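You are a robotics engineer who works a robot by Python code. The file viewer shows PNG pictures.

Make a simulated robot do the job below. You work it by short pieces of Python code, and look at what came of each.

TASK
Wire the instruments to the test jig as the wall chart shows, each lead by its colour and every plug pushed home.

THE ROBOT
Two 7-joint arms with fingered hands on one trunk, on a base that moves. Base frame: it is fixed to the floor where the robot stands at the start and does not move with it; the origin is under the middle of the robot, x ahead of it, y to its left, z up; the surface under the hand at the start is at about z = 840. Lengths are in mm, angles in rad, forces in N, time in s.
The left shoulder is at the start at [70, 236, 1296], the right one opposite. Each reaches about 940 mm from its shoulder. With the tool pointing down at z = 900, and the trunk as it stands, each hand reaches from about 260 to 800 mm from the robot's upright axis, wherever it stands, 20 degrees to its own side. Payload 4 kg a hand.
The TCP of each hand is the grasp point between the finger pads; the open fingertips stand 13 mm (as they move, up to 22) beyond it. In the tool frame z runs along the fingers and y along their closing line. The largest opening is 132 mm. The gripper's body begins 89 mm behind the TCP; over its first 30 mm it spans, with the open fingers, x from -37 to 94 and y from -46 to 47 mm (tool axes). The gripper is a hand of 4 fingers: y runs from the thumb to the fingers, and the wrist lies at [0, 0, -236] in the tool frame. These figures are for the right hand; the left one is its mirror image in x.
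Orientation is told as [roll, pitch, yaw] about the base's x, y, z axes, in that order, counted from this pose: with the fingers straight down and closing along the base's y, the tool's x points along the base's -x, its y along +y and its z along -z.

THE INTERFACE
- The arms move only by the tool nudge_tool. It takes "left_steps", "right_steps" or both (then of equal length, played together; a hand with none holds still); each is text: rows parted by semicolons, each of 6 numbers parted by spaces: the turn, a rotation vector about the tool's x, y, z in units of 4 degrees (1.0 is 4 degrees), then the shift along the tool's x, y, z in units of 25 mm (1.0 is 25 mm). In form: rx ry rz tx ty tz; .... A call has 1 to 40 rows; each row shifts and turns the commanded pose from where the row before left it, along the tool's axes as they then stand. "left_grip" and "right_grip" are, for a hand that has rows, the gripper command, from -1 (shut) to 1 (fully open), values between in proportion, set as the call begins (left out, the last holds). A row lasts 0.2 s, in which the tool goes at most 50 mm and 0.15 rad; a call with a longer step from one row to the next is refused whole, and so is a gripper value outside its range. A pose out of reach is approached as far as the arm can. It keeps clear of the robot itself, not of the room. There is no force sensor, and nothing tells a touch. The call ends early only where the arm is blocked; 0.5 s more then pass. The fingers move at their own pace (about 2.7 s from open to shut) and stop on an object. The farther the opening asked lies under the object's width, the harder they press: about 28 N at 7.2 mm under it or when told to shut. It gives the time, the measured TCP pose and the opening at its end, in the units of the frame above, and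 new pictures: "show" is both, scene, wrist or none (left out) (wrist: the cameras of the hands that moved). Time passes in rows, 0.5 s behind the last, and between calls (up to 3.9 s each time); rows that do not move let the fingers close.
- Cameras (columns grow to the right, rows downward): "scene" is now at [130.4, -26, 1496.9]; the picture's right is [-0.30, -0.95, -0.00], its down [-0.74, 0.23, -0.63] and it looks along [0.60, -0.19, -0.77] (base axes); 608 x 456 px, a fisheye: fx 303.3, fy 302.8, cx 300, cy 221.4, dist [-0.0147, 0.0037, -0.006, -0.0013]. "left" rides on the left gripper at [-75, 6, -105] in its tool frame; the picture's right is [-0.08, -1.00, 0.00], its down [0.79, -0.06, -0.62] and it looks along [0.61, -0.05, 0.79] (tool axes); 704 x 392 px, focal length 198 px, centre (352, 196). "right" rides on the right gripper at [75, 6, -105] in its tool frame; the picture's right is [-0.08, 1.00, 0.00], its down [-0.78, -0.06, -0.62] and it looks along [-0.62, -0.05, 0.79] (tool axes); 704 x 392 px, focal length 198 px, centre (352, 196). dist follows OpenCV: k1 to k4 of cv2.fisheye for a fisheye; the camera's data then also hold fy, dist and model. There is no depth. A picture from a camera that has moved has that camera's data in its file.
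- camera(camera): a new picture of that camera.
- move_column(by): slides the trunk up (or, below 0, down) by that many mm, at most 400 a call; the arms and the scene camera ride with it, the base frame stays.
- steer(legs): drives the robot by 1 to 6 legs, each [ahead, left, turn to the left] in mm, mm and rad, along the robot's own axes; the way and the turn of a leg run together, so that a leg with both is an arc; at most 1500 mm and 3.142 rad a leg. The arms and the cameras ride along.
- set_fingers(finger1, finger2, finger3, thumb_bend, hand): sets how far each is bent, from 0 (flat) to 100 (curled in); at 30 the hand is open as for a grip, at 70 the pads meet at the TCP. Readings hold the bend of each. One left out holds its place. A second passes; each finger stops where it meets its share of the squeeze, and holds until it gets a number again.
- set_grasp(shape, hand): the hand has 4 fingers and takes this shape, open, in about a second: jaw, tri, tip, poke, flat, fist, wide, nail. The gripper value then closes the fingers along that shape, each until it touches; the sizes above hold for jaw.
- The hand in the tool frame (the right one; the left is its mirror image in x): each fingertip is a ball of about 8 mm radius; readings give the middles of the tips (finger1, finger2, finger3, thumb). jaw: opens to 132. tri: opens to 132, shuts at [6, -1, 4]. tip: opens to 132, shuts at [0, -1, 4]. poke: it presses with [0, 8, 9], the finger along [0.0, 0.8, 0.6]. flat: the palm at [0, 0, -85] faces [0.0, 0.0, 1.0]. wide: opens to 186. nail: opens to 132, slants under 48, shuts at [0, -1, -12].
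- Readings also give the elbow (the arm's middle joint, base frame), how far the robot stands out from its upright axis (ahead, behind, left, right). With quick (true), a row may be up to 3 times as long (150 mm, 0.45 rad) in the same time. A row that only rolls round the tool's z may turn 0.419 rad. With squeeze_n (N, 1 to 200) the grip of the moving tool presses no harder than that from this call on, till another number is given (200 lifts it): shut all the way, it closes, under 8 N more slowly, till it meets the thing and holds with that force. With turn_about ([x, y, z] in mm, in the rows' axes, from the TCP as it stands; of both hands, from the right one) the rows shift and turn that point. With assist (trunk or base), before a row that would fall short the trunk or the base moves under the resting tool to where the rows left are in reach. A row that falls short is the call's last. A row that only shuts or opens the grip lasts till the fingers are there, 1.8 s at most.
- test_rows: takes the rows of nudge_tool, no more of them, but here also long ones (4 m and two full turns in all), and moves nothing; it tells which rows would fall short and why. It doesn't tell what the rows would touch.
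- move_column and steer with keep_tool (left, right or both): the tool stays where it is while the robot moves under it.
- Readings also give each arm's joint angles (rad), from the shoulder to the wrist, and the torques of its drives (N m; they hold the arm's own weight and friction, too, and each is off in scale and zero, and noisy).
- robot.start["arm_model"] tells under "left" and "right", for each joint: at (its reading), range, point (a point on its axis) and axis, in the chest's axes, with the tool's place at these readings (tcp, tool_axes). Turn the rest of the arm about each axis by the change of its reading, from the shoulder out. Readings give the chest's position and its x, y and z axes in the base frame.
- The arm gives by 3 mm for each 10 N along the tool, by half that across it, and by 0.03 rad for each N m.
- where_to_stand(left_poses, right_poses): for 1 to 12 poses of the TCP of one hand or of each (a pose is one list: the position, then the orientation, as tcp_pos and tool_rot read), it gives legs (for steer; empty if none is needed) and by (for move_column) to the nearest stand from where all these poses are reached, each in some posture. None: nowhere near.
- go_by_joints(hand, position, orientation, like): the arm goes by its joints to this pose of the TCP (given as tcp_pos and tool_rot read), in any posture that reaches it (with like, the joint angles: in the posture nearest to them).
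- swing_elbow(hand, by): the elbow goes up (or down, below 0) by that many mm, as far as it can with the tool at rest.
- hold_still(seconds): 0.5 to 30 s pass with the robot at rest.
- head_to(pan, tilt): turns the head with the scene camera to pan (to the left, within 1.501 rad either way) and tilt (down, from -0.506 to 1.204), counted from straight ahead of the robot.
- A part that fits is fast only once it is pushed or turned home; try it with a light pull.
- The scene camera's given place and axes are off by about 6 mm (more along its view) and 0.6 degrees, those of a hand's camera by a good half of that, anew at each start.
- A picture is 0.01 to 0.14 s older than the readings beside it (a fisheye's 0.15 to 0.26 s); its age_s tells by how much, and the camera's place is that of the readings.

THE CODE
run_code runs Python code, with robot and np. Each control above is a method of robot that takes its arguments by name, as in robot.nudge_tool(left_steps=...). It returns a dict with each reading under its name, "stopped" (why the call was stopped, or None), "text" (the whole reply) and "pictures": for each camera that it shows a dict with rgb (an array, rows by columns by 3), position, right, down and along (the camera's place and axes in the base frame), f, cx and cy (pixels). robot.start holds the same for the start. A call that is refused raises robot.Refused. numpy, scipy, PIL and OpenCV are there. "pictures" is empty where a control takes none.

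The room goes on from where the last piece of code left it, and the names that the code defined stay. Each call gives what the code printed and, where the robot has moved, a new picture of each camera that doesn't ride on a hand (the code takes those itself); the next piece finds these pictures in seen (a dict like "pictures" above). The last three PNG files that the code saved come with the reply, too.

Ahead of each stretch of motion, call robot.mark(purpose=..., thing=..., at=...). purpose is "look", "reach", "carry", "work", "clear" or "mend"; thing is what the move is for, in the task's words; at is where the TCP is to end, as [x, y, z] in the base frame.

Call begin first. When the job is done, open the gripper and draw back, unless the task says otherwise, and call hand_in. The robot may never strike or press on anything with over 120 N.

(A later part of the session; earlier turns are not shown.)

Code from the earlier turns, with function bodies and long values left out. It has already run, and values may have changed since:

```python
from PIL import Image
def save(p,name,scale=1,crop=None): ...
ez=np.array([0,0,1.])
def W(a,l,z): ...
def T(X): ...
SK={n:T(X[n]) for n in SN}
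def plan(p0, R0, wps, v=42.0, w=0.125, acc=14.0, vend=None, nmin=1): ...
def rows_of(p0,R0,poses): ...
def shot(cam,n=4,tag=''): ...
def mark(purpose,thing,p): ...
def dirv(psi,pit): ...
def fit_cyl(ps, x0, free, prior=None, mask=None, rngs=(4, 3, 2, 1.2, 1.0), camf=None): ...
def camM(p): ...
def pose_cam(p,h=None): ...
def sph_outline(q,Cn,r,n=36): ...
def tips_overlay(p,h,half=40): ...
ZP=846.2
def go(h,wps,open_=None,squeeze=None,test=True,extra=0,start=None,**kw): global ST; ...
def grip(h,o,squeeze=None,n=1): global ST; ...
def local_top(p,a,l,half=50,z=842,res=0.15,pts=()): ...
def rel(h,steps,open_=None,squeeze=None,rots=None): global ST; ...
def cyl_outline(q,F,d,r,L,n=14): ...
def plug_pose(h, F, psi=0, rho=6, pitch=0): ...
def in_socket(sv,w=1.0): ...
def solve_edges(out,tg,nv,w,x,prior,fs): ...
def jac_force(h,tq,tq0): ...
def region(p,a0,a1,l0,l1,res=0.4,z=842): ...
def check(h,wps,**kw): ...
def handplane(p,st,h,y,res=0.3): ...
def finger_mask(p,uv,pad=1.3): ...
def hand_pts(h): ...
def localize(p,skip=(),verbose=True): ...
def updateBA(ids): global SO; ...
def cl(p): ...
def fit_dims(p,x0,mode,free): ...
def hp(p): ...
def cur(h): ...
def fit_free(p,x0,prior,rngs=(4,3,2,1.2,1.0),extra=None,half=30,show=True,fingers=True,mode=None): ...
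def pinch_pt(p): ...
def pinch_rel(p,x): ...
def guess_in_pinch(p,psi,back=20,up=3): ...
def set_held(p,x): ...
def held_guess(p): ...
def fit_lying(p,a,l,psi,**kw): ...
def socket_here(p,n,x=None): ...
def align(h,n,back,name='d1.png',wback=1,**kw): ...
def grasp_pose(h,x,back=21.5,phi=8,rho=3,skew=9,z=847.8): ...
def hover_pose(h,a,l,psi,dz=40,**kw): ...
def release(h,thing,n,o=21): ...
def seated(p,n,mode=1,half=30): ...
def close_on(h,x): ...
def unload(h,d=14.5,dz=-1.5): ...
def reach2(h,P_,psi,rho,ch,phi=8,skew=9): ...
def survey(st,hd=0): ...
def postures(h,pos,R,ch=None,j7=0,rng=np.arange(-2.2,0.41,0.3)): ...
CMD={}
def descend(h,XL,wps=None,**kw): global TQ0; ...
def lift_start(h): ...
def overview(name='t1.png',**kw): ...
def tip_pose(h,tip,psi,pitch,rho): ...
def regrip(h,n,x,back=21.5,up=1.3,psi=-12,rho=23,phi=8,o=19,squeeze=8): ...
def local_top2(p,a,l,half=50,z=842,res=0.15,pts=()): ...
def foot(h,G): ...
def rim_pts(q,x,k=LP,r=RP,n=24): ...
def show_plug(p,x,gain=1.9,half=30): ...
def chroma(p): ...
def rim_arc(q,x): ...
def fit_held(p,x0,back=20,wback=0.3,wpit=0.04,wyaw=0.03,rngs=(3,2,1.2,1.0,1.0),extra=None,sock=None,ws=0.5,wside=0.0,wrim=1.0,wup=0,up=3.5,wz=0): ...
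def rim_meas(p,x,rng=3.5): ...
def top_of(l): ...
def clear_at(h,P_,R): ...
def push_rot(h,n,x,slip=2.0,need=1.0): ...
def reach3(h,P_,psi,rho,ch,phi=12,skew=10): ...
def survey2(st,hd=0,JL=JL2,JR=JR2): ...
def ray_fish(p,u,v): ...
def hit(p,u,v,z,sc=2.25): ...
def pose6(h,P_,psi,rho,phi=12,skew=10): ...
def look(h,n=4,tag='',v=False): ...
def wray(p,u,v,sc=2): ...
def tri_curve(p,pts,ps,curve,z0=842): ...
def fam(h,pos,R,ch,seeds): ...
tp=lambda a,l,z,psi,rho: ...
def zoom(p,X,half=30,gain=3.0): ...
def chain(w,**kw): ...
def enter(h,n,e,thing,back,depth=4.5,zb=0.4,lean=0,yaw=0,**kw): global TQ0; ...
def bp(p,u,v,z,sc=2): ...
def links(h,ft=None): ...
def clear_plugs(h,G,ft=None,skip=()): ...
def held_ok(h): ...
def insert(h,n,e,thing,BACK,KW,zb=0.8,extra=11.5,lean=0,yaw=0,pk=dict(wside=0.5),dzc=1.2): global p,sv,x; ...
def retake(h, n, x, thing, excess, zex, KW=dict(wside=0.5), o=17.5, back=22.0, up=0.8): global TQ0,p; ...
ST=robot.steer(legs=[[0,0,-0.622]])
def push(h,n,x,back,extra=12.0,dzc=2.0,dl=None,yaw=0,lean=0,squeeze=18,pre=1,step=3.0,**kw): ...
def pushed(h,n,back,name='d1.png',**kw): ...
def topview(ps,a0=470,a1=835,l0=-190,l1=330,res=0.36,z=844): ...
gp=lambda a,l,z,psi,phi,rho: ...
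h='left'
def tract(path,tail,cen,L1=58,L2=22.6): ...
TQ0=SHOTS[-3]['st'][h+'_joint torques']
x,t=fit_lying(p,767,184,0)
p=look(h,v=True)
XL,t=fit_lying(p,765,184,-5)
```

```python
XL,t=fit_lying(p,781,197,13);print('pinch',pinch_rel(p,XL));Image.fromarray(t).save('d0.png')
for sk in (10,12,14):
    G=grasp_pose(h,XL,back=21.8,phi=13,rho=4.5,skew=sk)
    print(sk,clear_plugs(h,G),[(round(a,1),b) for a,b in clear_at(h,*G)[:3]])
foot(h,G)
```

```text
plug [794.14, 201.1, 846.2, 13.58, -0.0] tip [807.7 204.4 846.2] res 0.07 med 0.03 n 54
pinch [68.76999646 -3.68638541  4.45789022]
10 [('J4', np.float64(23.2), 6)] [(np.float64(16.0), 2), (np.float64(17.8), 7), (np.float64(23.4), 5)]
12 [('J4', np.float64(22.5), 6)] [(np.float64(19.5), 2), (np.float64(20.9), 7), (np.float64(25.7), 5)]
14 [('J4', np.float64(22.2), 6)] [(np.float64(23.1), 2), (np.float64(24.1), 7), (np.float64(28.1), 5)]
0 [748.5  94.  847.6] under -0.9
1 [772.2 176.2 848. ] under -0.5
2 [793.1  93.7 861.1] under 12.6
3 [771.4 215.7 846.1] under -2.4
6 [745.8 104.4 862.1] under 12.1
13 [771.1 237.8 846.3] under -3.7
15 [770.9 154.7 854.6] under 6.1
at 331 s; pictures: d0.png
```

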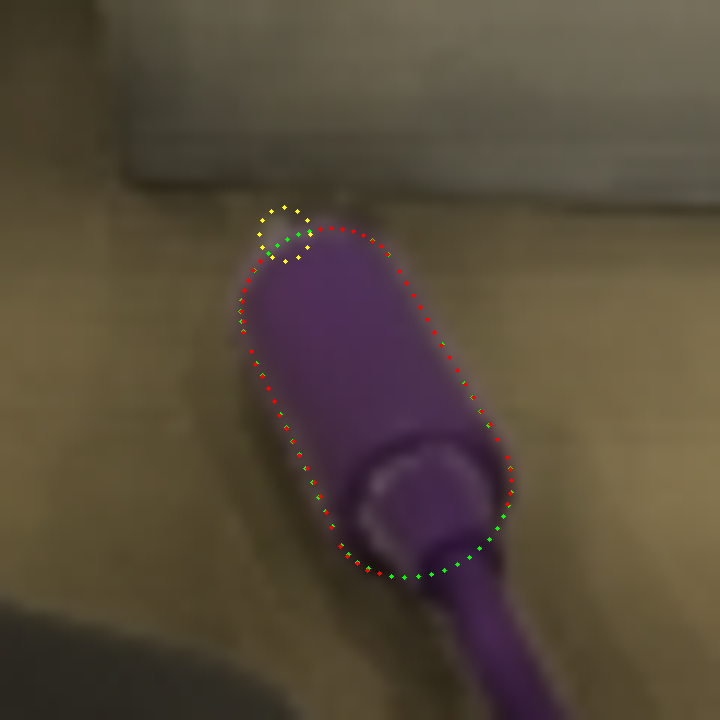

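```python
G=grasp_pose(h,XL,back=21.8,phi=13,rho=4.3,skew=10)
mark('reach','purple plug',G[0])
w=[(G[0]-20*dirv(13.6,0)+3.5*ez,G[1]),G];check(h,w)
C=cur(h);TQ0=ST[h+'_joint torques']
go(h,w,v=12,acc=6,start=(C[0]-1.0*ez,C[1]));CMD[h]=G
print('force',jac_force(h,ST[h+'_joint torques'],TQ0)[0])
p=look(h,v=True);save(p,'w.png',2)
x,t=fit_lying(p,781,198,13);print('pinch',pinch_rel(p,x));Image.fromarray(t).save('d0.png')
```

```text
clearance panel 15.6 (4, 2) of 5 bench -3.6
left t=332.3 stop None tcp [775.1 194.5 838.7] open 22.4 q [ 1.05  0.49 -1.74  1.36 -0.83 -0.47  0.79] chestz 1444.7
  rows 6 err [ 0.4 -0.5  2.2] [0.0021 0.0045 0.0018] tips [[0.3, 19.1, -11.0], [0.0, -19.5, -12.4]]
force [ 1.4 -0.5 -0.9]
loc ['P12', 'P5', 'J1', 'J2'] [ 0.19  0.74 -0.04] [-0.0025 -0.0006  0.001 ] rms 1.12
plug [795.19, 201.68, 846.2, 14.2, 0.0] tip [808.8 205.1 846.2] res 0.06 med 0.02 n 54
pinch [22.48390326  1.09235458  3.95897602]
at 332 s; pictures: scene, w.png, d0.png
```

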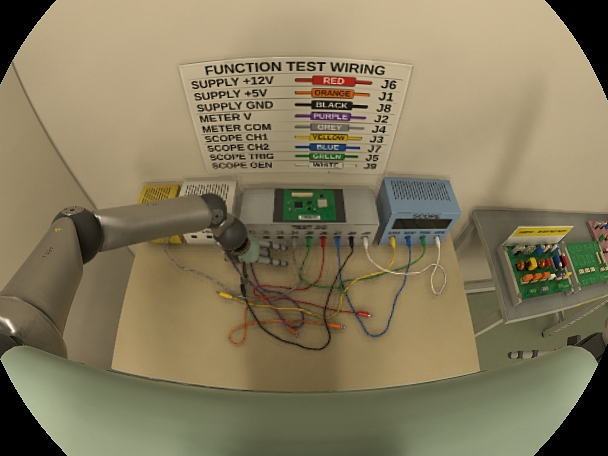

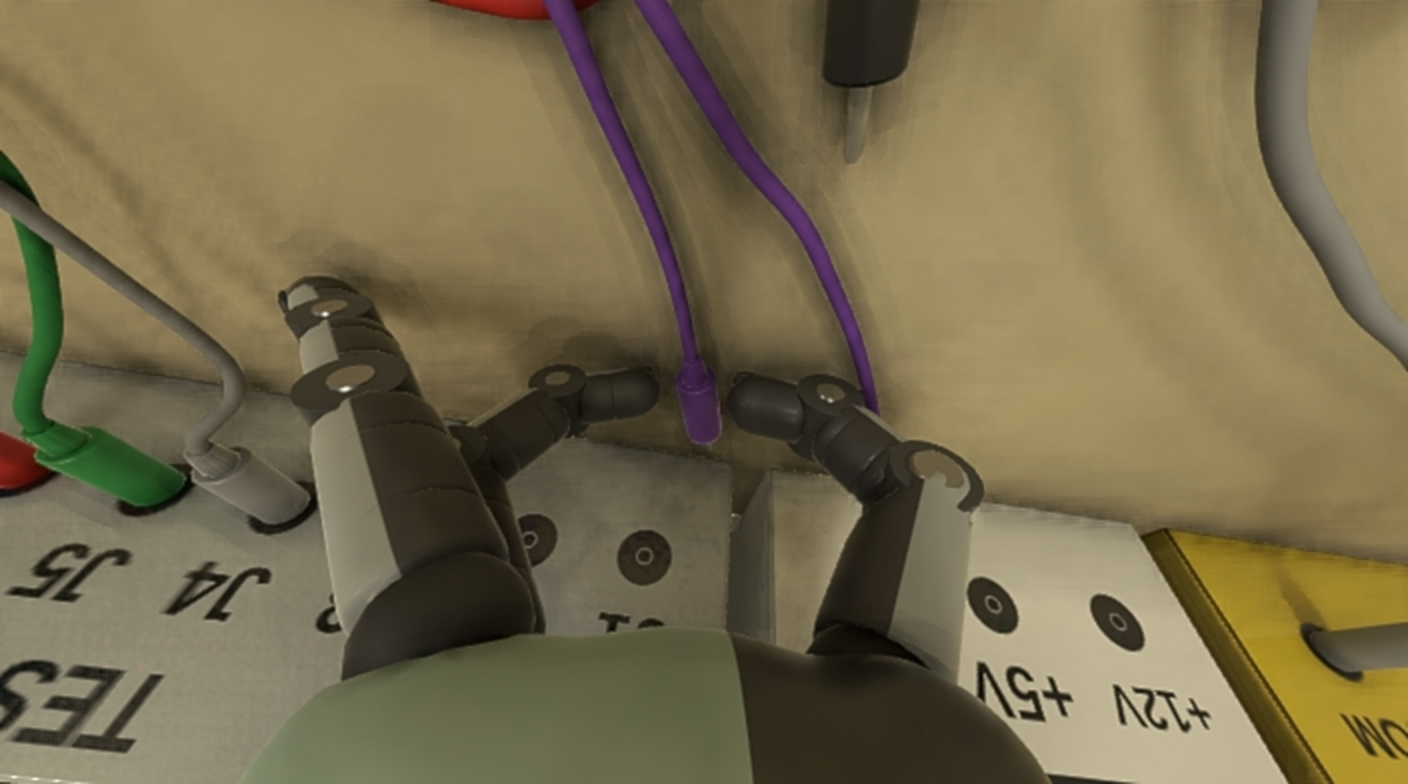

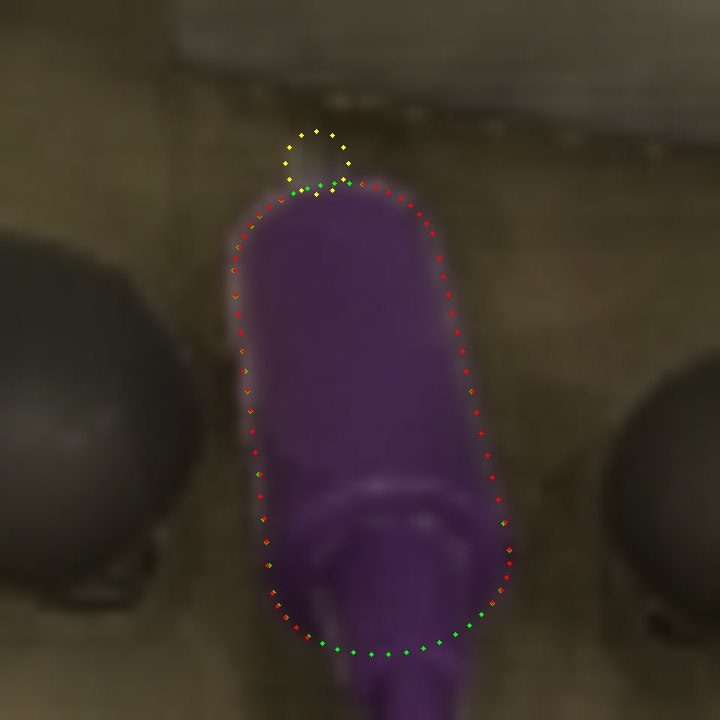

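```python
rel(h,[(0.3,0.6,-0.8)]+[(0,0,0)]*3,open_=0,squeeze=5)
p=look(h);x,t=fit_free(p,x,lambda y:np.array([(y[2]-ZP)*10,(y[4]-1)*0.15]));pr=pinch_rel(p,x);print('  pinch',np.round(pr,1),ST[h+'_fingertips'][1::2],ST[h+'_bend'],held_ok(h))
set_held(p,x);BACK=pr[0];Image.fromarray(t).save('d0.png');save(p,'w.png',2)
s=SK['V']
for rho in (12,15,18):
    Q=plug_pose(h,(s[0]-22,s[1],s[2]),psi=-3,rho=rho);Q2=plug_pose(h,(s[0],s[1],s[2]),psi=-3,rho=rho)
    print(rho,clear_plugs(h,Q,ST[h+'_fingertips']),clear_plugs(h,Q2,ST[h+'_fingertips']),[(round(a,1),b) for a,b in clear_at(h,*Q2)[:3]])
```

```text
left t=333.5 stop None tcp [776.4 196.8 837.5] open 9.8 q [ 1.05  0.49 -1.74  1.35 -0.83 -0.47  0.79] chestz 1444.7
  asked [ 0.3  0.6 -0.8] moved [0.8 0.9 0.5] turned [ 0.16 -0.16  0.01] tips [[0.5, 10.3, -11.8], [0.8, -15.7, -13.7]] tq [15.29, 0.65, 8.24, 2.56, 1.02, 0.19, -0.17]
plug [795.42, 204.46, 846.2, 13.01, 0.61] tip [809.1 207.6 846.3] res 0.07 med 0.03 n 33
  pinch [21.5  0.2  4.4] [[0.5, 10.3, -11.8], [0.8, -15.7, -13.7]] [6.0, 74.0, 6.0, 55.0] True
12 [('COM', np.float64(16.1), 1)] [('COM', np.float64(8.7), 1)] [(np.float64(-0.0), 10), (np.float64(4.2), 14), (np.float64(4.8), 13)]
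15 [('COM', np.float64(17.4), 1)] [('COM', np.float64(10.3), 1)] [(np.float64(-0.3), 10), (np.float64(4.2), 14), (np.float64(4.8), 13)]
18 [('COM', np.float64(18.8), 1)] [('COM', np.float64(12.0), 1)] [(np.float64(-0.5), 10), (np.float64(4.1), 14), (np.float64(4.8), 13)]
at 333 s; pictures: scene, d0.png, w.png
```

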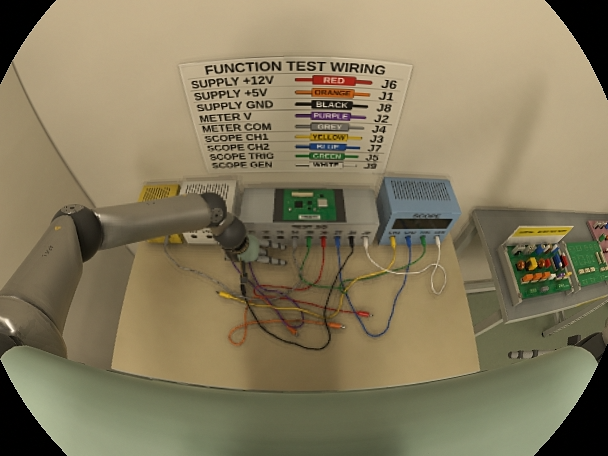

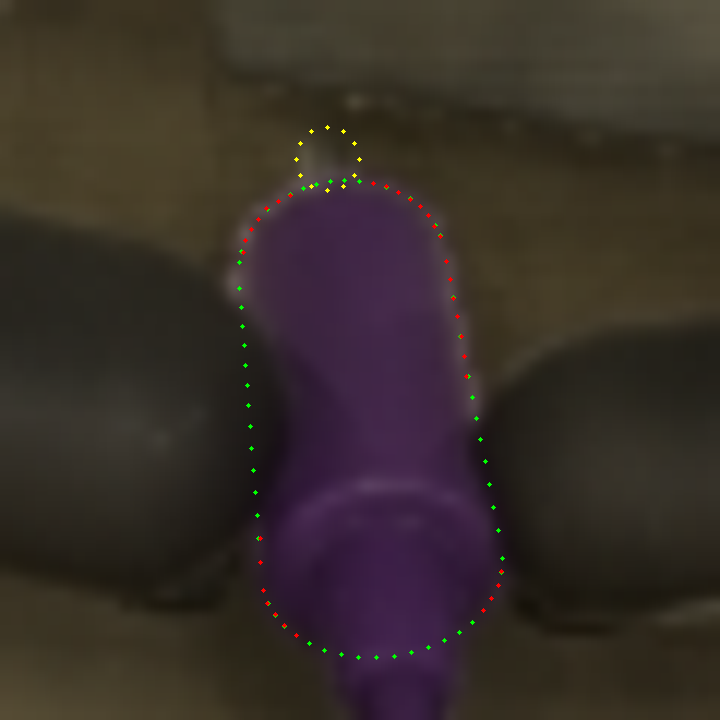

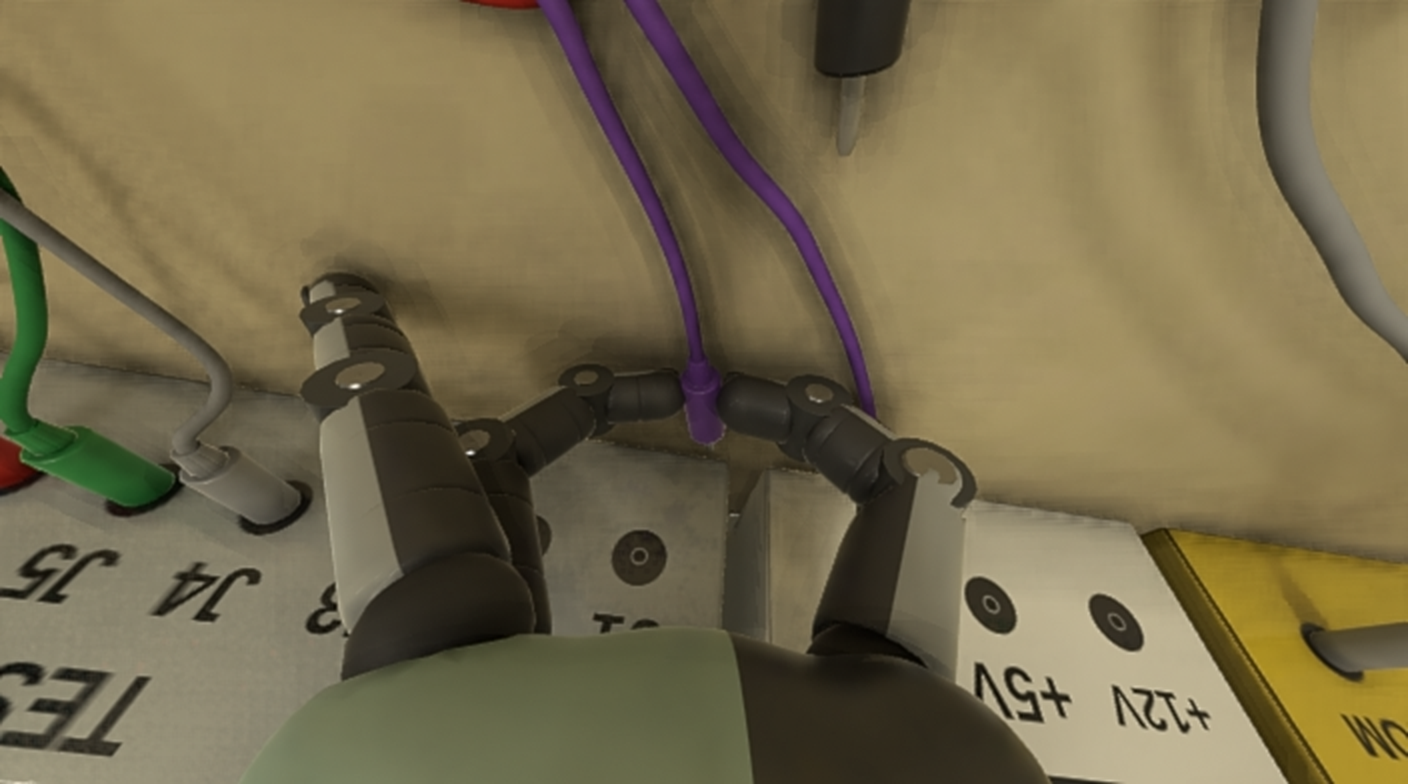

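```python
C=cur(h)
w1=[(C[0]+W(-2,0,10),C[1]),plug_pose(h,(765,235,885),psi=25,rho=6),plug_pose(h,(735,320,915),psi=48,rho=8),plug_pose(h,(730,420,925),psi=55,rho=8)]
w2=[plug_pose(h,(735,520,925),psi=55,rho=8),plug_pose(h,(745,565,920),psi=42,rho=10),plug_pose(h,(775,530,900),psi=12,rho=13),plug_pose(h,(s[0]-22,s[1],s[2]),psi=-3,rho=14,pitch=1)]
check(h,w1+w2)
for Q in w1+w2: print(clear_plugs(h,Q,ST[h+'_fingertips']))
rw=rows_of(*C,plan(*C,w1+w2+[plug_pose(h,(s[0]+12,s[1],s[2]),psi=-3,rho=14,pitch=1)],v=40));r=robot.test_rows(left_steps=';'.join(rw));print(len(rw),r['text'])
```

```text
clearance panel 7.6 (20, 17) of 21 bench 9.3
[('J4', np.float64(24.7), 6)]
[]
[]
[]
[]
[]
[]
[('COM', np.float64(16.9), 1)]
22 every row is in reach
left fingertips at the last pose, as now bent (base frame): [[870.0, 119.0, 899.0], [935.0, 179.0, 886.0], [908.0, 96.0, 911.0], [949.0, 201.0, 883.0]]
at 333 s; pictures: scene
```

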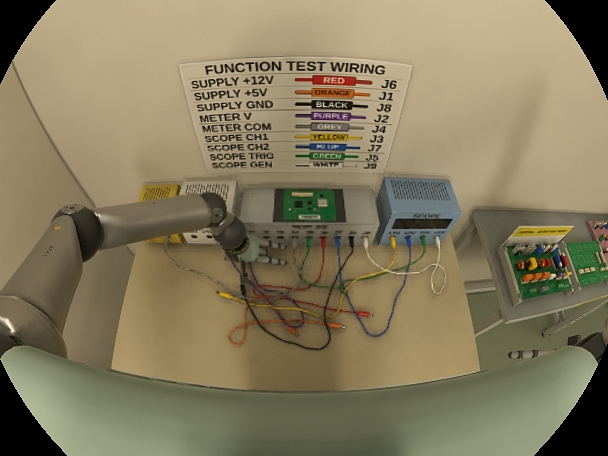

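```python
print([(i,np.round(c,0),r) for i,(c,r) in enumerate(hand_pts(h))][8:])
mark('carry','purple plug',w2[-1][0])
go(h,w1,squeeze=7,v=30,acc=10,start=lift_start(h))
print(held_ok(h))
p=look(h,v=True);save(p,'w.png',2)
x,t=fit_held(p,held_guess(p),back=BACK,wrim=0,wback=0.7,wside=0.7,wup=0.2,up=4,wpit=0.05);Image.fromarray(t).save('d0.png')
ps=overview()
```

```text
[(8, array([ -80,    6, -102]), 16), (9, array([ 28,  30, -92]), 11), (10, array([  26,  -20, -105]), 11), (11, array([   0,    0, -160]), 36), (12, array([   0,    0, -220]), 45), (13, array([  1., -38., -16.]), 10), (14, array([  1., -58., -46.]), 12), (15, array([  0.,  32., -17.]), 8.5), (16, array([  0.,  50., -44.]), 10), (17, array([35., -8., -2.]), 0)]
left t=336.9 stop None tcp [721.6 400.6 915.7] open 7.3 q [ 1.02  1.04 -1.57  1.76 -0.94 -0.55  1.36] chestz 1445.1
  rows 12 err [ 0.9 -2.  -0.7] [-0.0006  0.0049 -0.0082] tips [[-0.2, 10.6, -9.8], [0.1, -15.5, -13.0]]
True
loc ['V', 'P12', 'P5', 'GND'] [-1.82  1.79  1.05] [-0.0038 -0.0003 -0.0079] rms 1.15
plug [730.98, 418.7, 925.09, 53.49, 5.41] tip [739.3 429.9 926.4] res 0.16 med 0.05 n 36
  pinch back, side, up [21.4  0.2  5.2]
at 337 s; pictures: scene, w.png, d0.png, t1.png
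```

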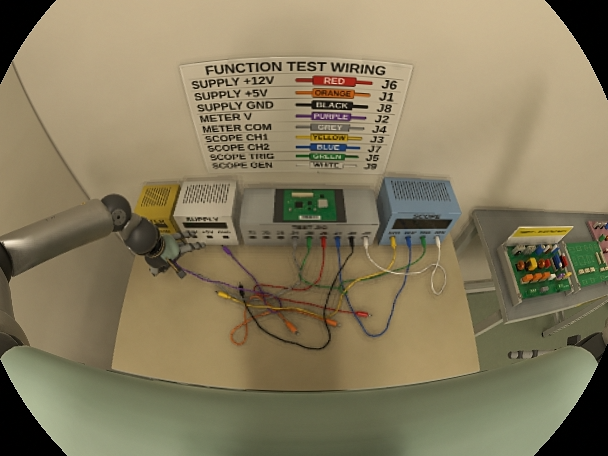

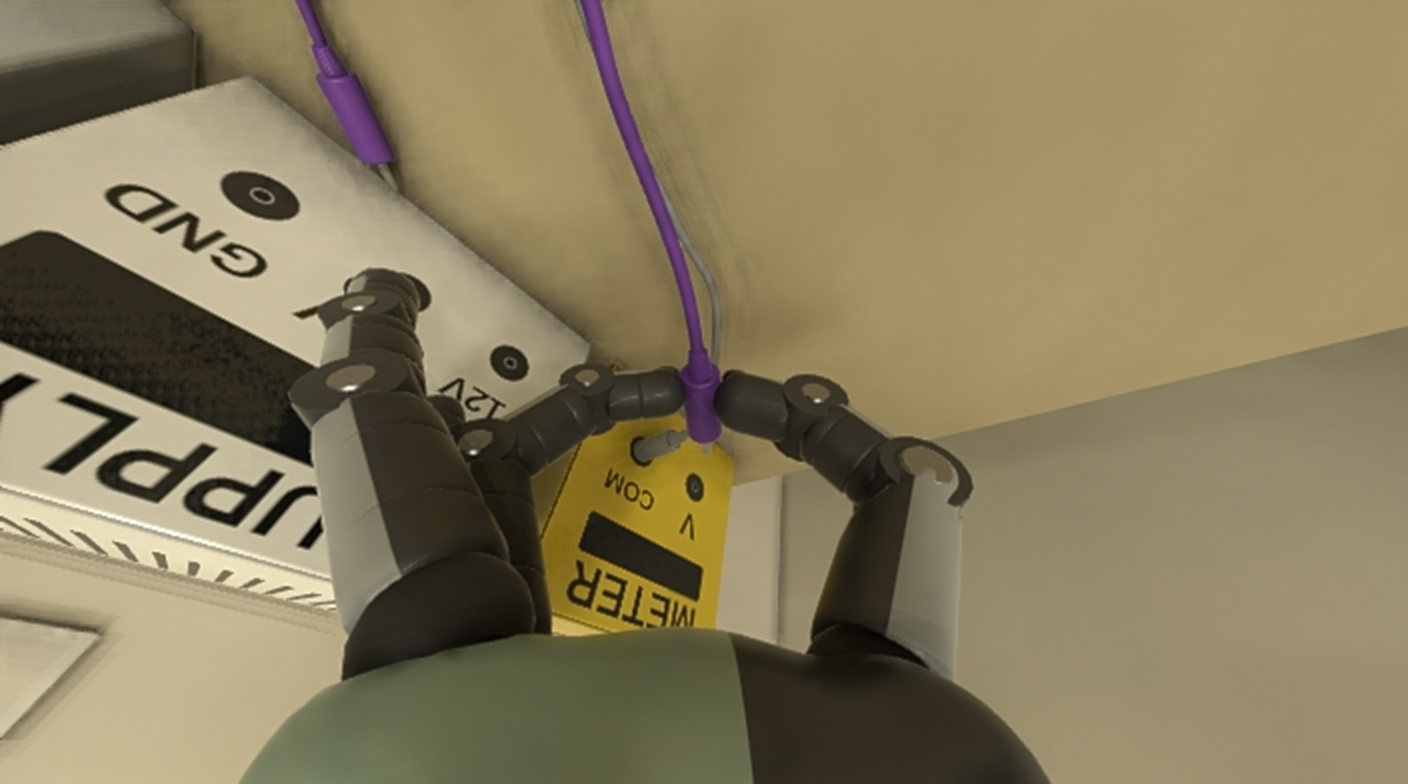

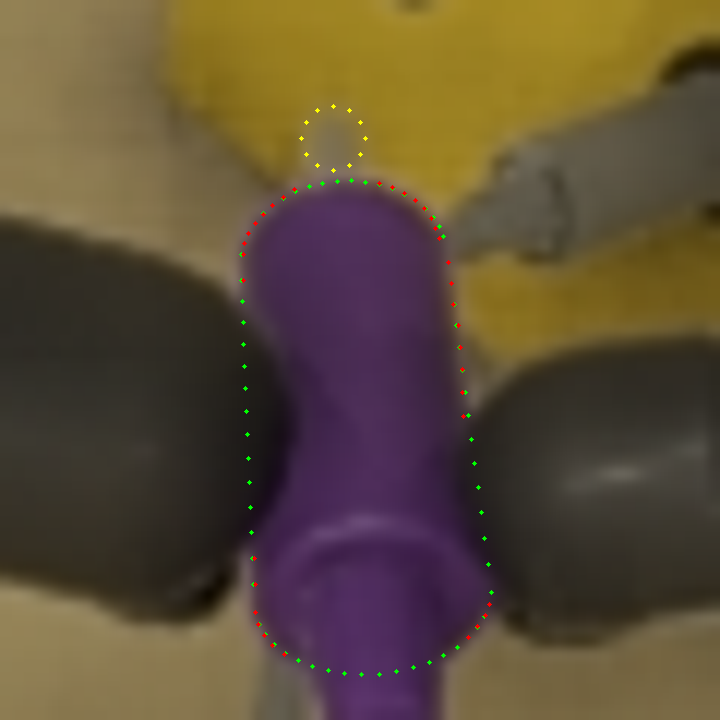

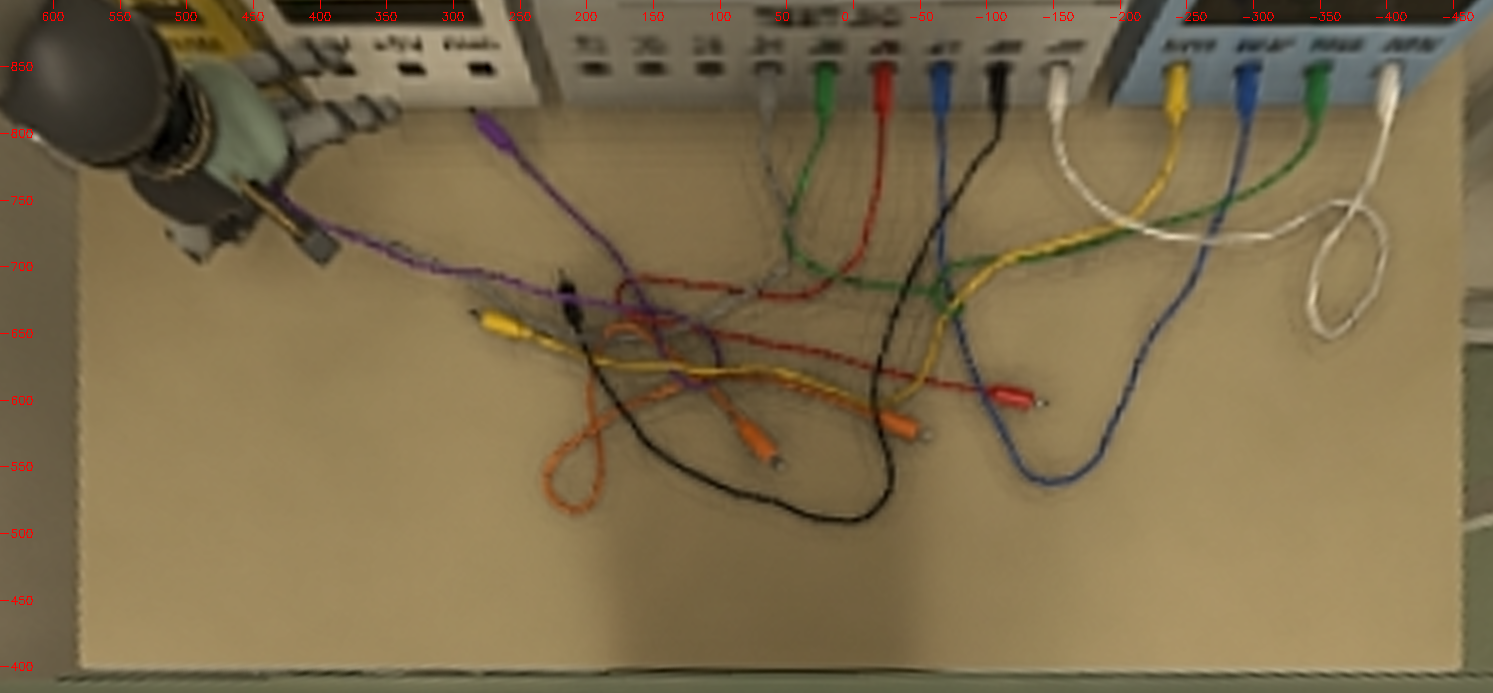

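```python
ps=shot('scene',24);Image.fromarray(topview(ps,a0=500,a1=835,l0=-80,l1=330,res=0.3)).save('t1.png')
```

```text
at 337 s; pictures: t1.png
```

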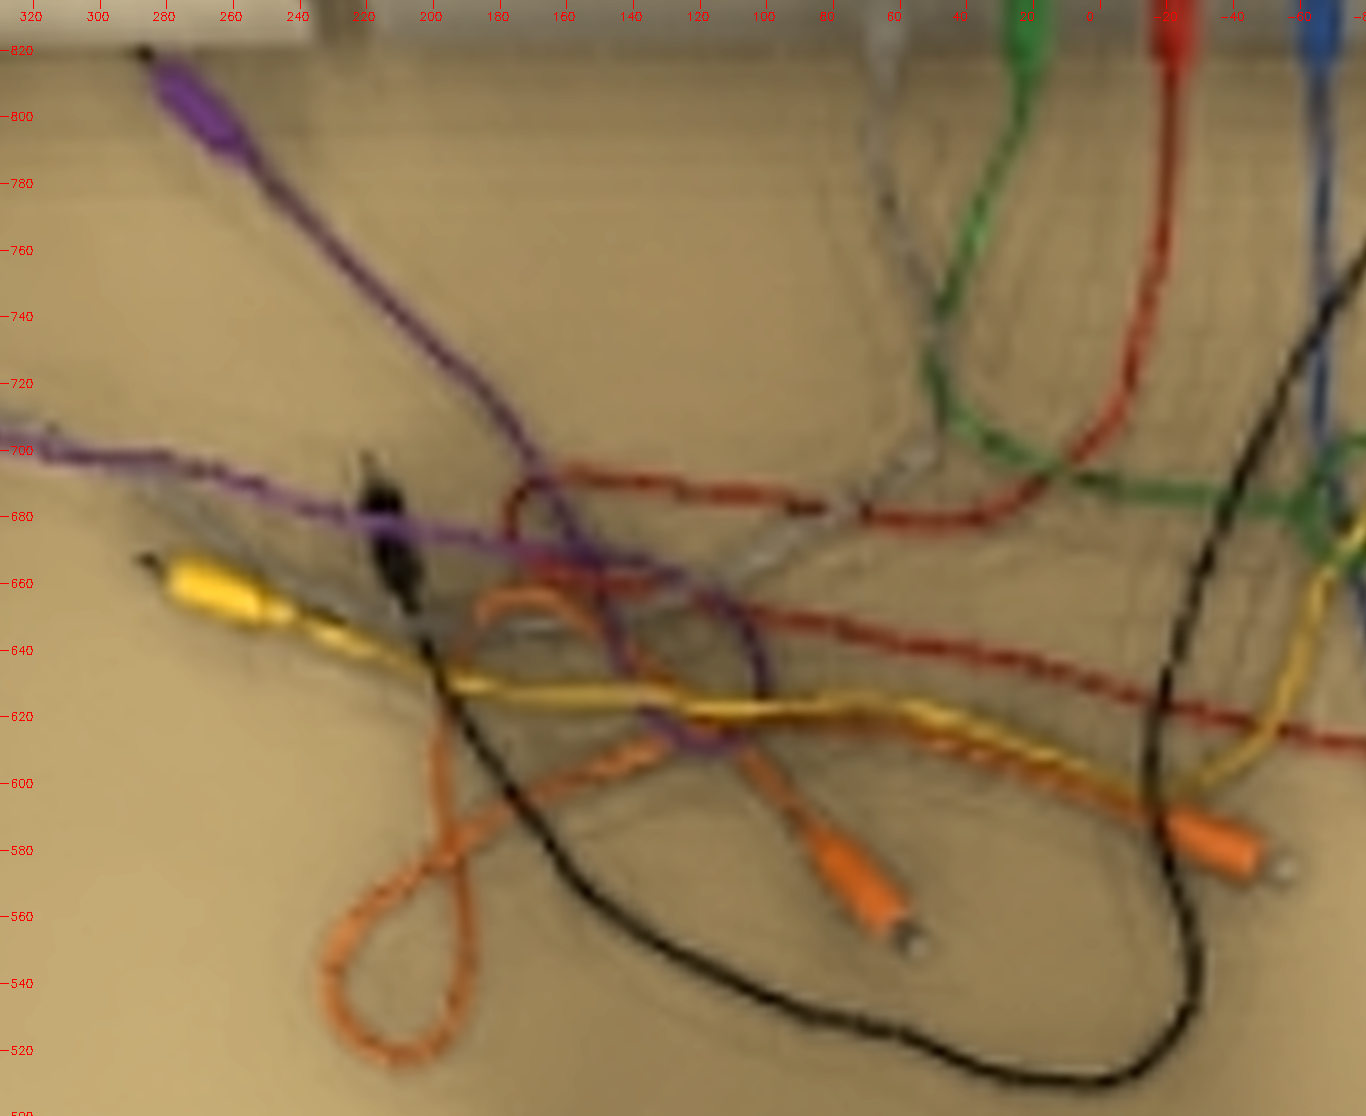

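```python
set_held(p,x)
w=[plug_pose(h,(712,480,912),psi=60,rho=8,pitch=4),plug_pose(h,(722,555,908),psi=56,rho=9,pitch=4)]
check(h,w)
C=cur(h)
print([clear_plugs(h,Q,ST[h+'_fingertips']) for Q in plan(*C,w,v=20)])
TQ0=ST[h+'_joint torques']
go(h,w,v=20,acc=8)
print(held_ok(h))
p=look(h,v=True);save(p,'w.png',2)
x,t=fit_held(p,held_guess(p),back=BACK,wrim=0,wback=0.7,wside=0.7,wup=0.2,up=4,wpit=0.05);Image.fromarray(t).save('d0.png')
ps=shot('scene',16);Image.fromarray(topview(ps,a0=500,a1=835,l0=-80,l1=520,res=0.42)).save('t1.png')
```

```text
clearance panel 20.5 (0, 2) of 6 bench 59.1
[[], [], [], [], [], [('COM', np.float64(23.5), 6)], [], []]
left t=339.4 stop None tcp [711.1 535.3 901. ] open 7.2 q [ 0.95  1.23 -1.55  1.58 -0.78 -0.32  1.09] chestz 1445.1
  rows 9 err [-0.7 -1.1  1.4] [ 0.0069 -0.0011  0.0155] tips [[-0.2, 10.6, -9.8], [0.1, -15.5, -13.0]]
True
loc ['V', 'P12'] [ 0.32 -0.41 -0.08] [ 0.0011 -0.0001 -0.0012] rms 0.12
plug [721.14, 553.72, 908.58, 57.88, 2.78] tip [728.6 565.6 909.3] res 0.11 med 0.04 n 35
  pinch back, side, up [21.5  0.2  5.6]
at 339 s; pictures: scene, w.png, d0.png, t1.png
```

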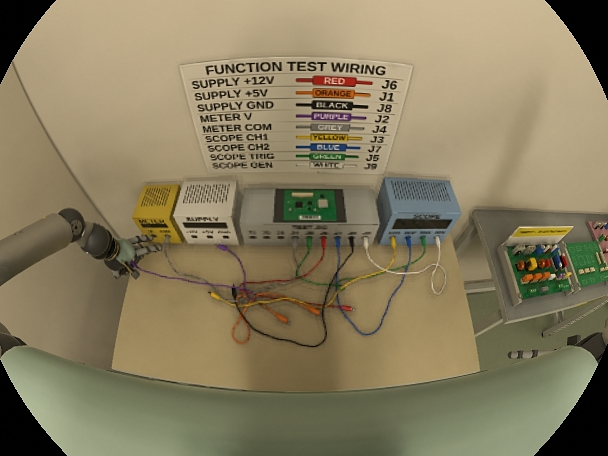

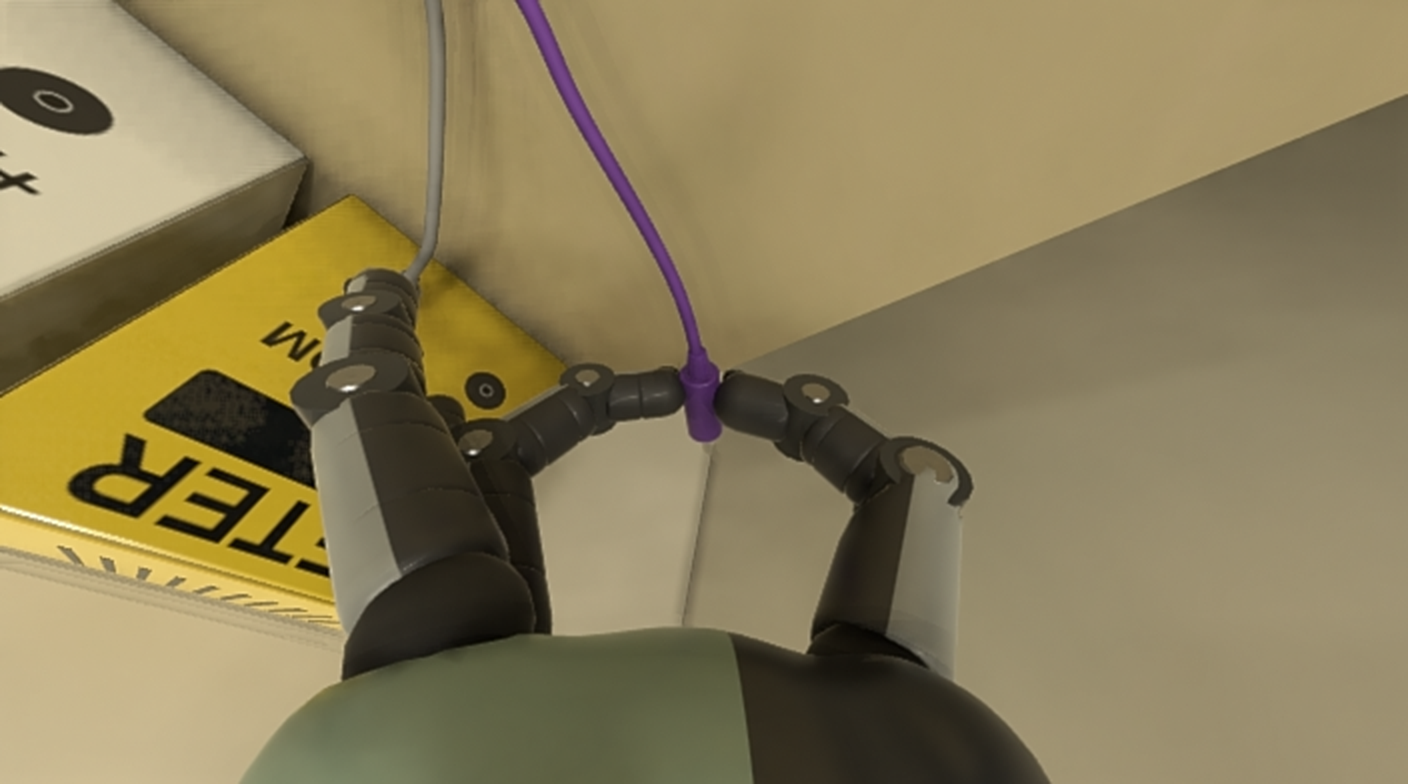

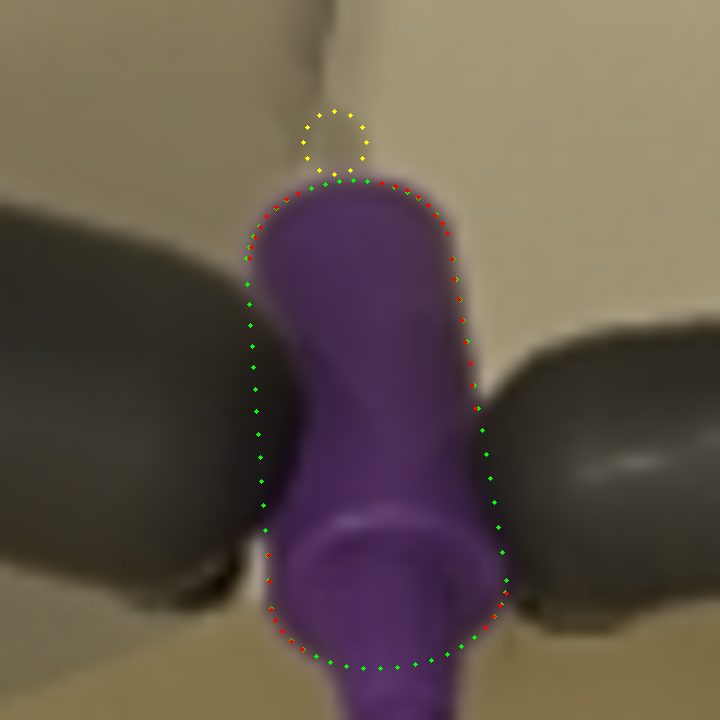

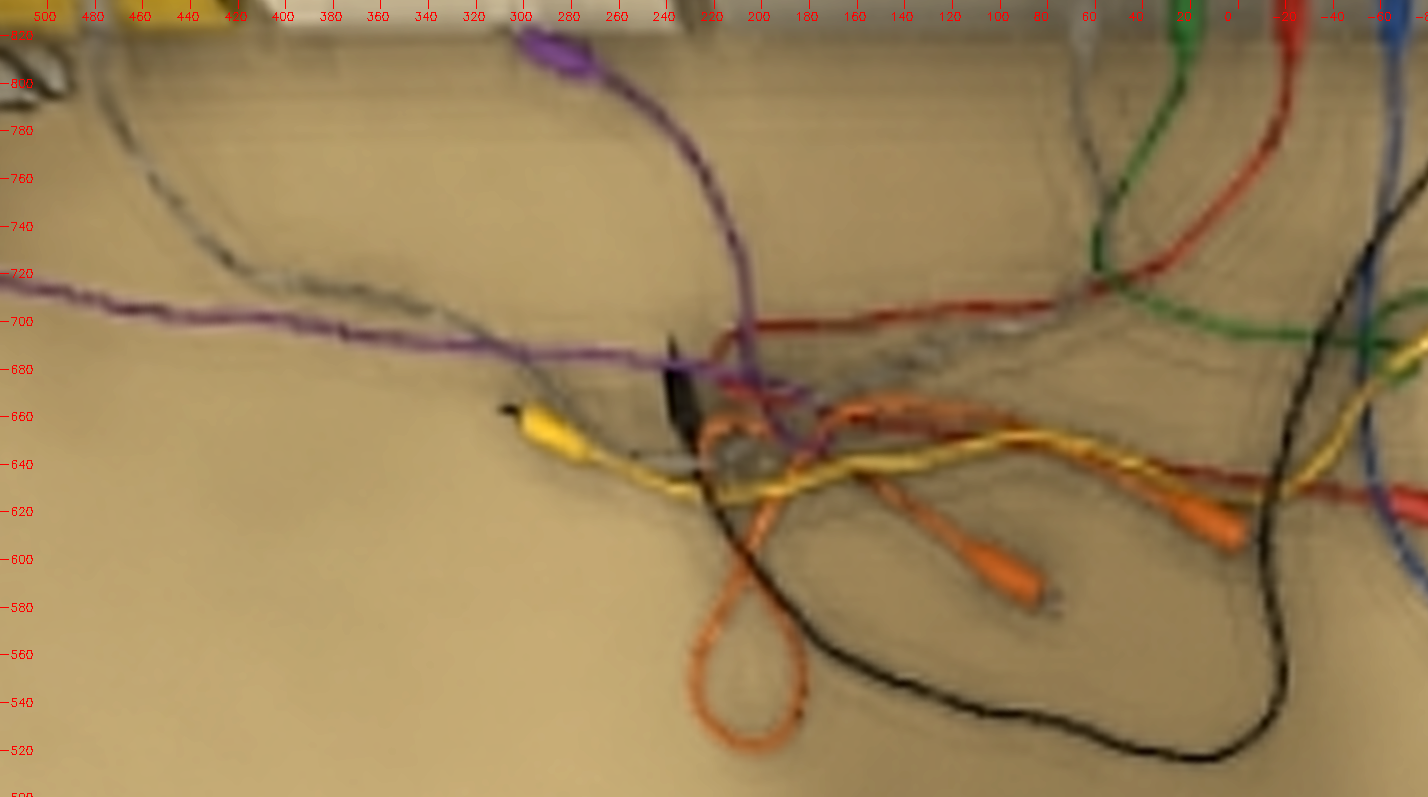

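```python
set_held(p,x)
w=[plug_pose(h,(742,580,908),psi=52,rho=10,pitch=3),plug_pose(h,(768,545,901),psi=22,rho=13,pitch=2),plug_pose(h,(s[0]-22.5,s[1],s[2]+0.5),psi=-3,rho=14,pitch=1)]
check(h,w)
C=cur(h)
print([clear_plugs(h,Q,ST[h+'_fingertips']) for Q in plan(*C,w,v=22,acc=8)])
print(clear_at(h,*plug_pose(h,(s[0],s[1],s[2]),psi=-3,rho=14,pitch=1))[:3])
```

```text
clearance panel 8.1 (11, 17) of 12 bench 33.8
[[], [], [], [], [], [('COM', np.float64(24.7), 6)], [('COM', np.float64(23.0), 6)], [('COM', np.float64(24.1), 6)], [], [], [('COM', np.float64(21.3), 1)], [('COM', np.float64(17.9), 1)]]
[(np.float64(-5.252758151987678), 10), (np.float64(1.6944968392826922), 9), (np.float64(3.0853850851510742), 14)]
at 339 s; pictures: none, as the robot has not moved
```

```python
print(clear_at(h,*plug_pose(h,(s[0],s[1],s[2]),psi=-3,rho=14,pitch=4.5))[:3])
w=[plug_pose(h,(742,580,908),psi=52,rho=10,pitch=3),plug_pose(h,(768,545,901),psi=22,rho=13,pitch=4),plug_pose(h,(s[0]-22.5,s[1],s[2]-0.3),psi=-3,rho=14,pitch=4.5)]
mark('carry','purple plug',w[-1][0])
go(h,w,v=22,acc=8)
print(held_ok(h))
KW=dict(wrim=0,wback=0.7,wside=0.7,wup=0.2,up=4.5,wpit=0.05)
p,x,sv,e=align(h,'V',BACK,**KW);save(p,'w.png',2)
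```

```text
[(np.float64(0.46413502143059304), 10), (np.float64(4.4655996205914334), 14), (np.float64(5.332169710800713), 13)]
left t=342.2 stop None tcp [780.3 506.2 877.9] open 7.2 q [ 1.09  0.99 -1.73  1.09 -0.71  0.27 -0.05] chestz 1443.5
  rows 12 err [-1.9 -0.4 -0.5] [-0.0066 -0.0041 -0.0044] tips [[-0.2, 10.6, -9.8], [0.1, -15.5, -13.0]]
True
loc ['V', 'J1', 'J2', 'J3'] [ 0.81  1.38 -0.19] [-0.0032 -0.0006 -0.0021] rms 0.61
plug [801.26, 508.79, 884.37, -2.35, 8.73] tip [815.1 508.2 886.5] res 0.12 med 0.02 n 36
  pinch back, side, up [21.3  0.1  6.1]
socket V offset from map [-0.05 -0.12] n 25
tip - socket [-9.66  0.08  2.58] [14.0, 73.0, 14.0, 56.0]
at 342 s; pictures: scene, d1.png, w.png
```

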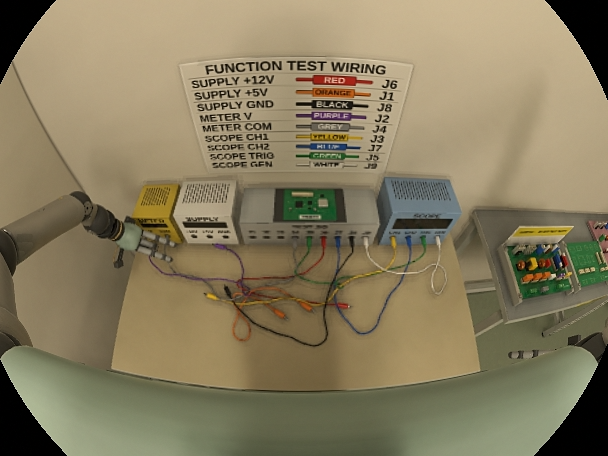

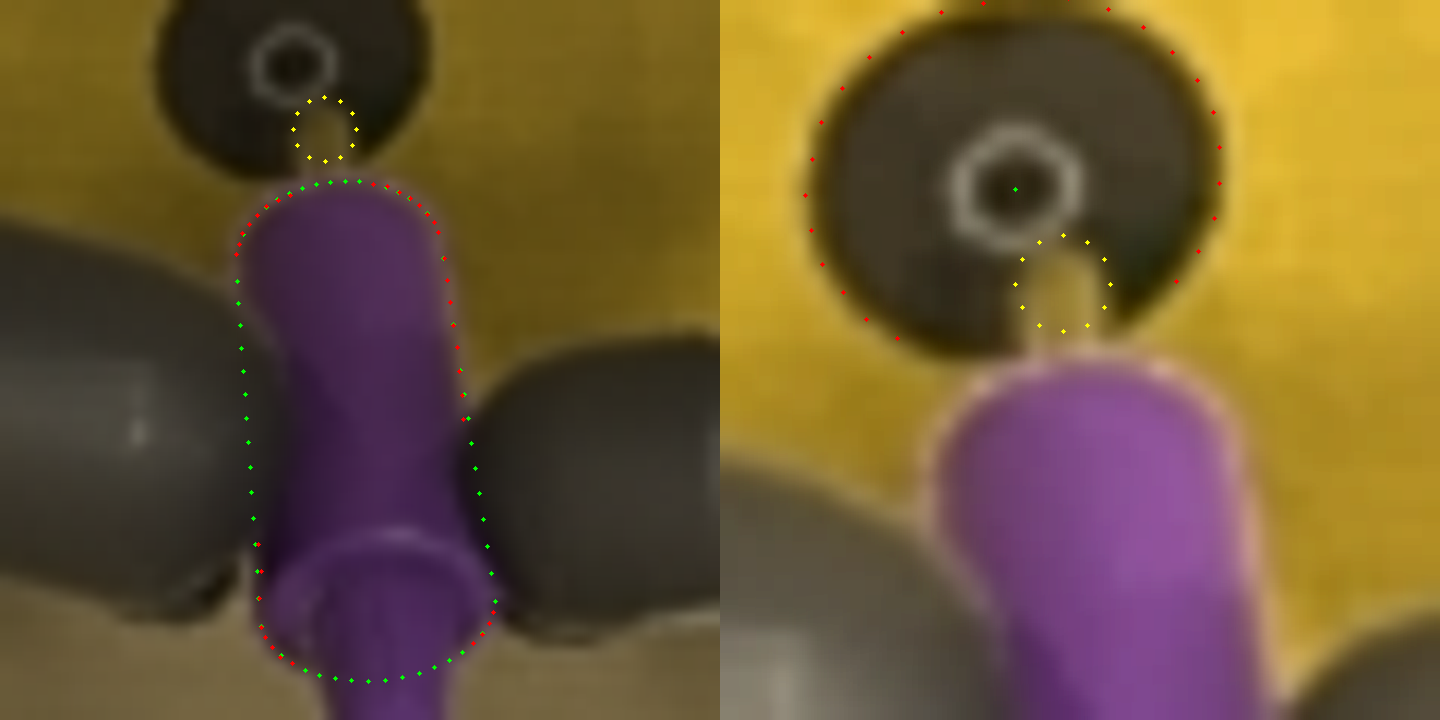

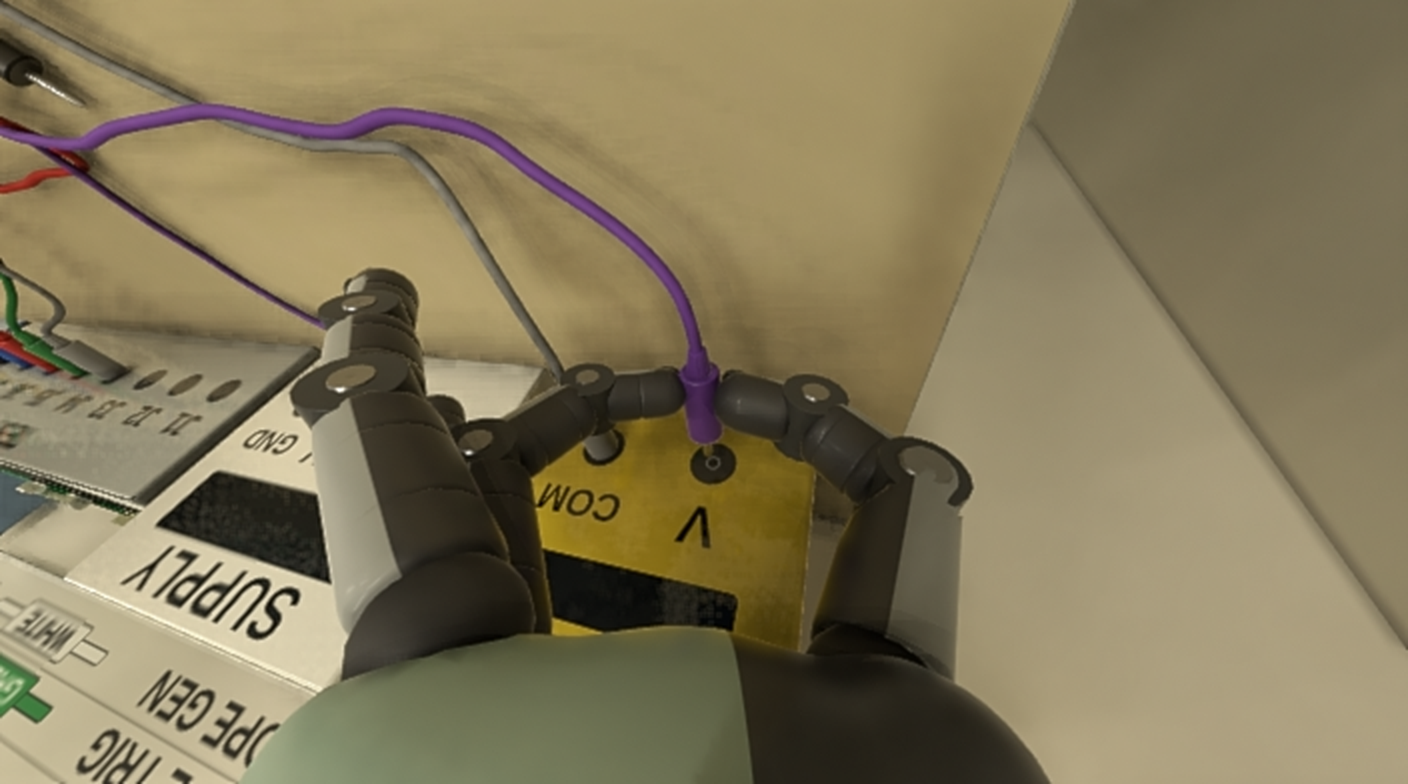

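```python
KW=dict(wrim=0,wback=0.7,wside=0.7,wup=0.2,up=5.5,wpit=0.03)
e_=np.array(e);mark('work','purple plug',cur(h)[0]+W(-e[0]+14,-e[1],-e[2]))
rel(h,[(-e[0]-3.5,-e[1],-e[2]+0.5)])
p,x,sv,e=align(h,'V',BACK,name='d0.png',**KW)
if held_ok(h) and np.hypot(e[1],e[2]-0.5)<2.0:
    p,x,sv,e=enter(h,'V',e,'purple plug',BACK,zb=0.6,depth=5.0,**KW)
```

```text
left t=342.7 stop None tcp [786.2 506.1 873.9] open 7.2 q [ 1.09  0.97 -1.73  1.06 -0.72  0.28 -0.06] chestz 1443.5
  asked [ 6.2 -0.1 -2.1] moved [ 5.2 -0.8 -2.7] turned [0.34 0.1  0.19] tips [[-0.2, 10.6, -9.8], [0.1, -15.5, -13.0]] tq [15.23, 7.47, 8.03, 0.25, 0.64, 0.11, -0.08]
loc ['V', 'GND', 'J1', 'J2', 'J3'] [ 0.6   1.3  -0.39] [-0.0044 -0.0003 -0.0013] rms 1.44
plug [807.23, 508.71, 881.29, -2.37, 8.88] tip [821.1 508.1 883.5] res 0.12 med 0.02 n 37
  pinch back, side, up [21.5  0.1  6.4]
socket V offset from map [-0.03 -0.06] n 25
tip - socket [-3.69 -0.01 -0.53] [14.0, 73.0, 14.0, 56.0]
left t=344.0 stop None tcp [794.  507.4 872.7] open 6.7 q [ 1.09  0.94 -1.74  1.01 -0.72  0.3  -0.06] chestz 1444.0
  asked [8.7 0.  1.1] moved [8.5 0.6 0.5] turned [ 0.28 -0.09  0.18] tips [[-0.8, 10.1, -11.0], [0.1, -15.5, -13.0]] tq [17.45, 6.16, 8.52, -0.76, 1.33, 0.15, -0.13]
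  force [ 4.3  0.2 -1.6]
loc ['V', 'GND', 'J1'] [-0.98  1.48 -0.06] [-0.0034  0.0001 -0.0015] rms 0.71
plug [814.37, 508.86, 880.92, -4.94, 11.78] tip [828.  507.7 883.8] res 0.11 med 0.09 n 36
  pinch back, side, up [20.8 -0.2  8.9]
socket V offset from map [-0.04 -0.04] n 22
tip - socket [ 3.28 -0.47 -0.22] [14.0, 74.0, 14.0, 89.0]
at 344 s; pictures: scene, d0.png, d1.png
```

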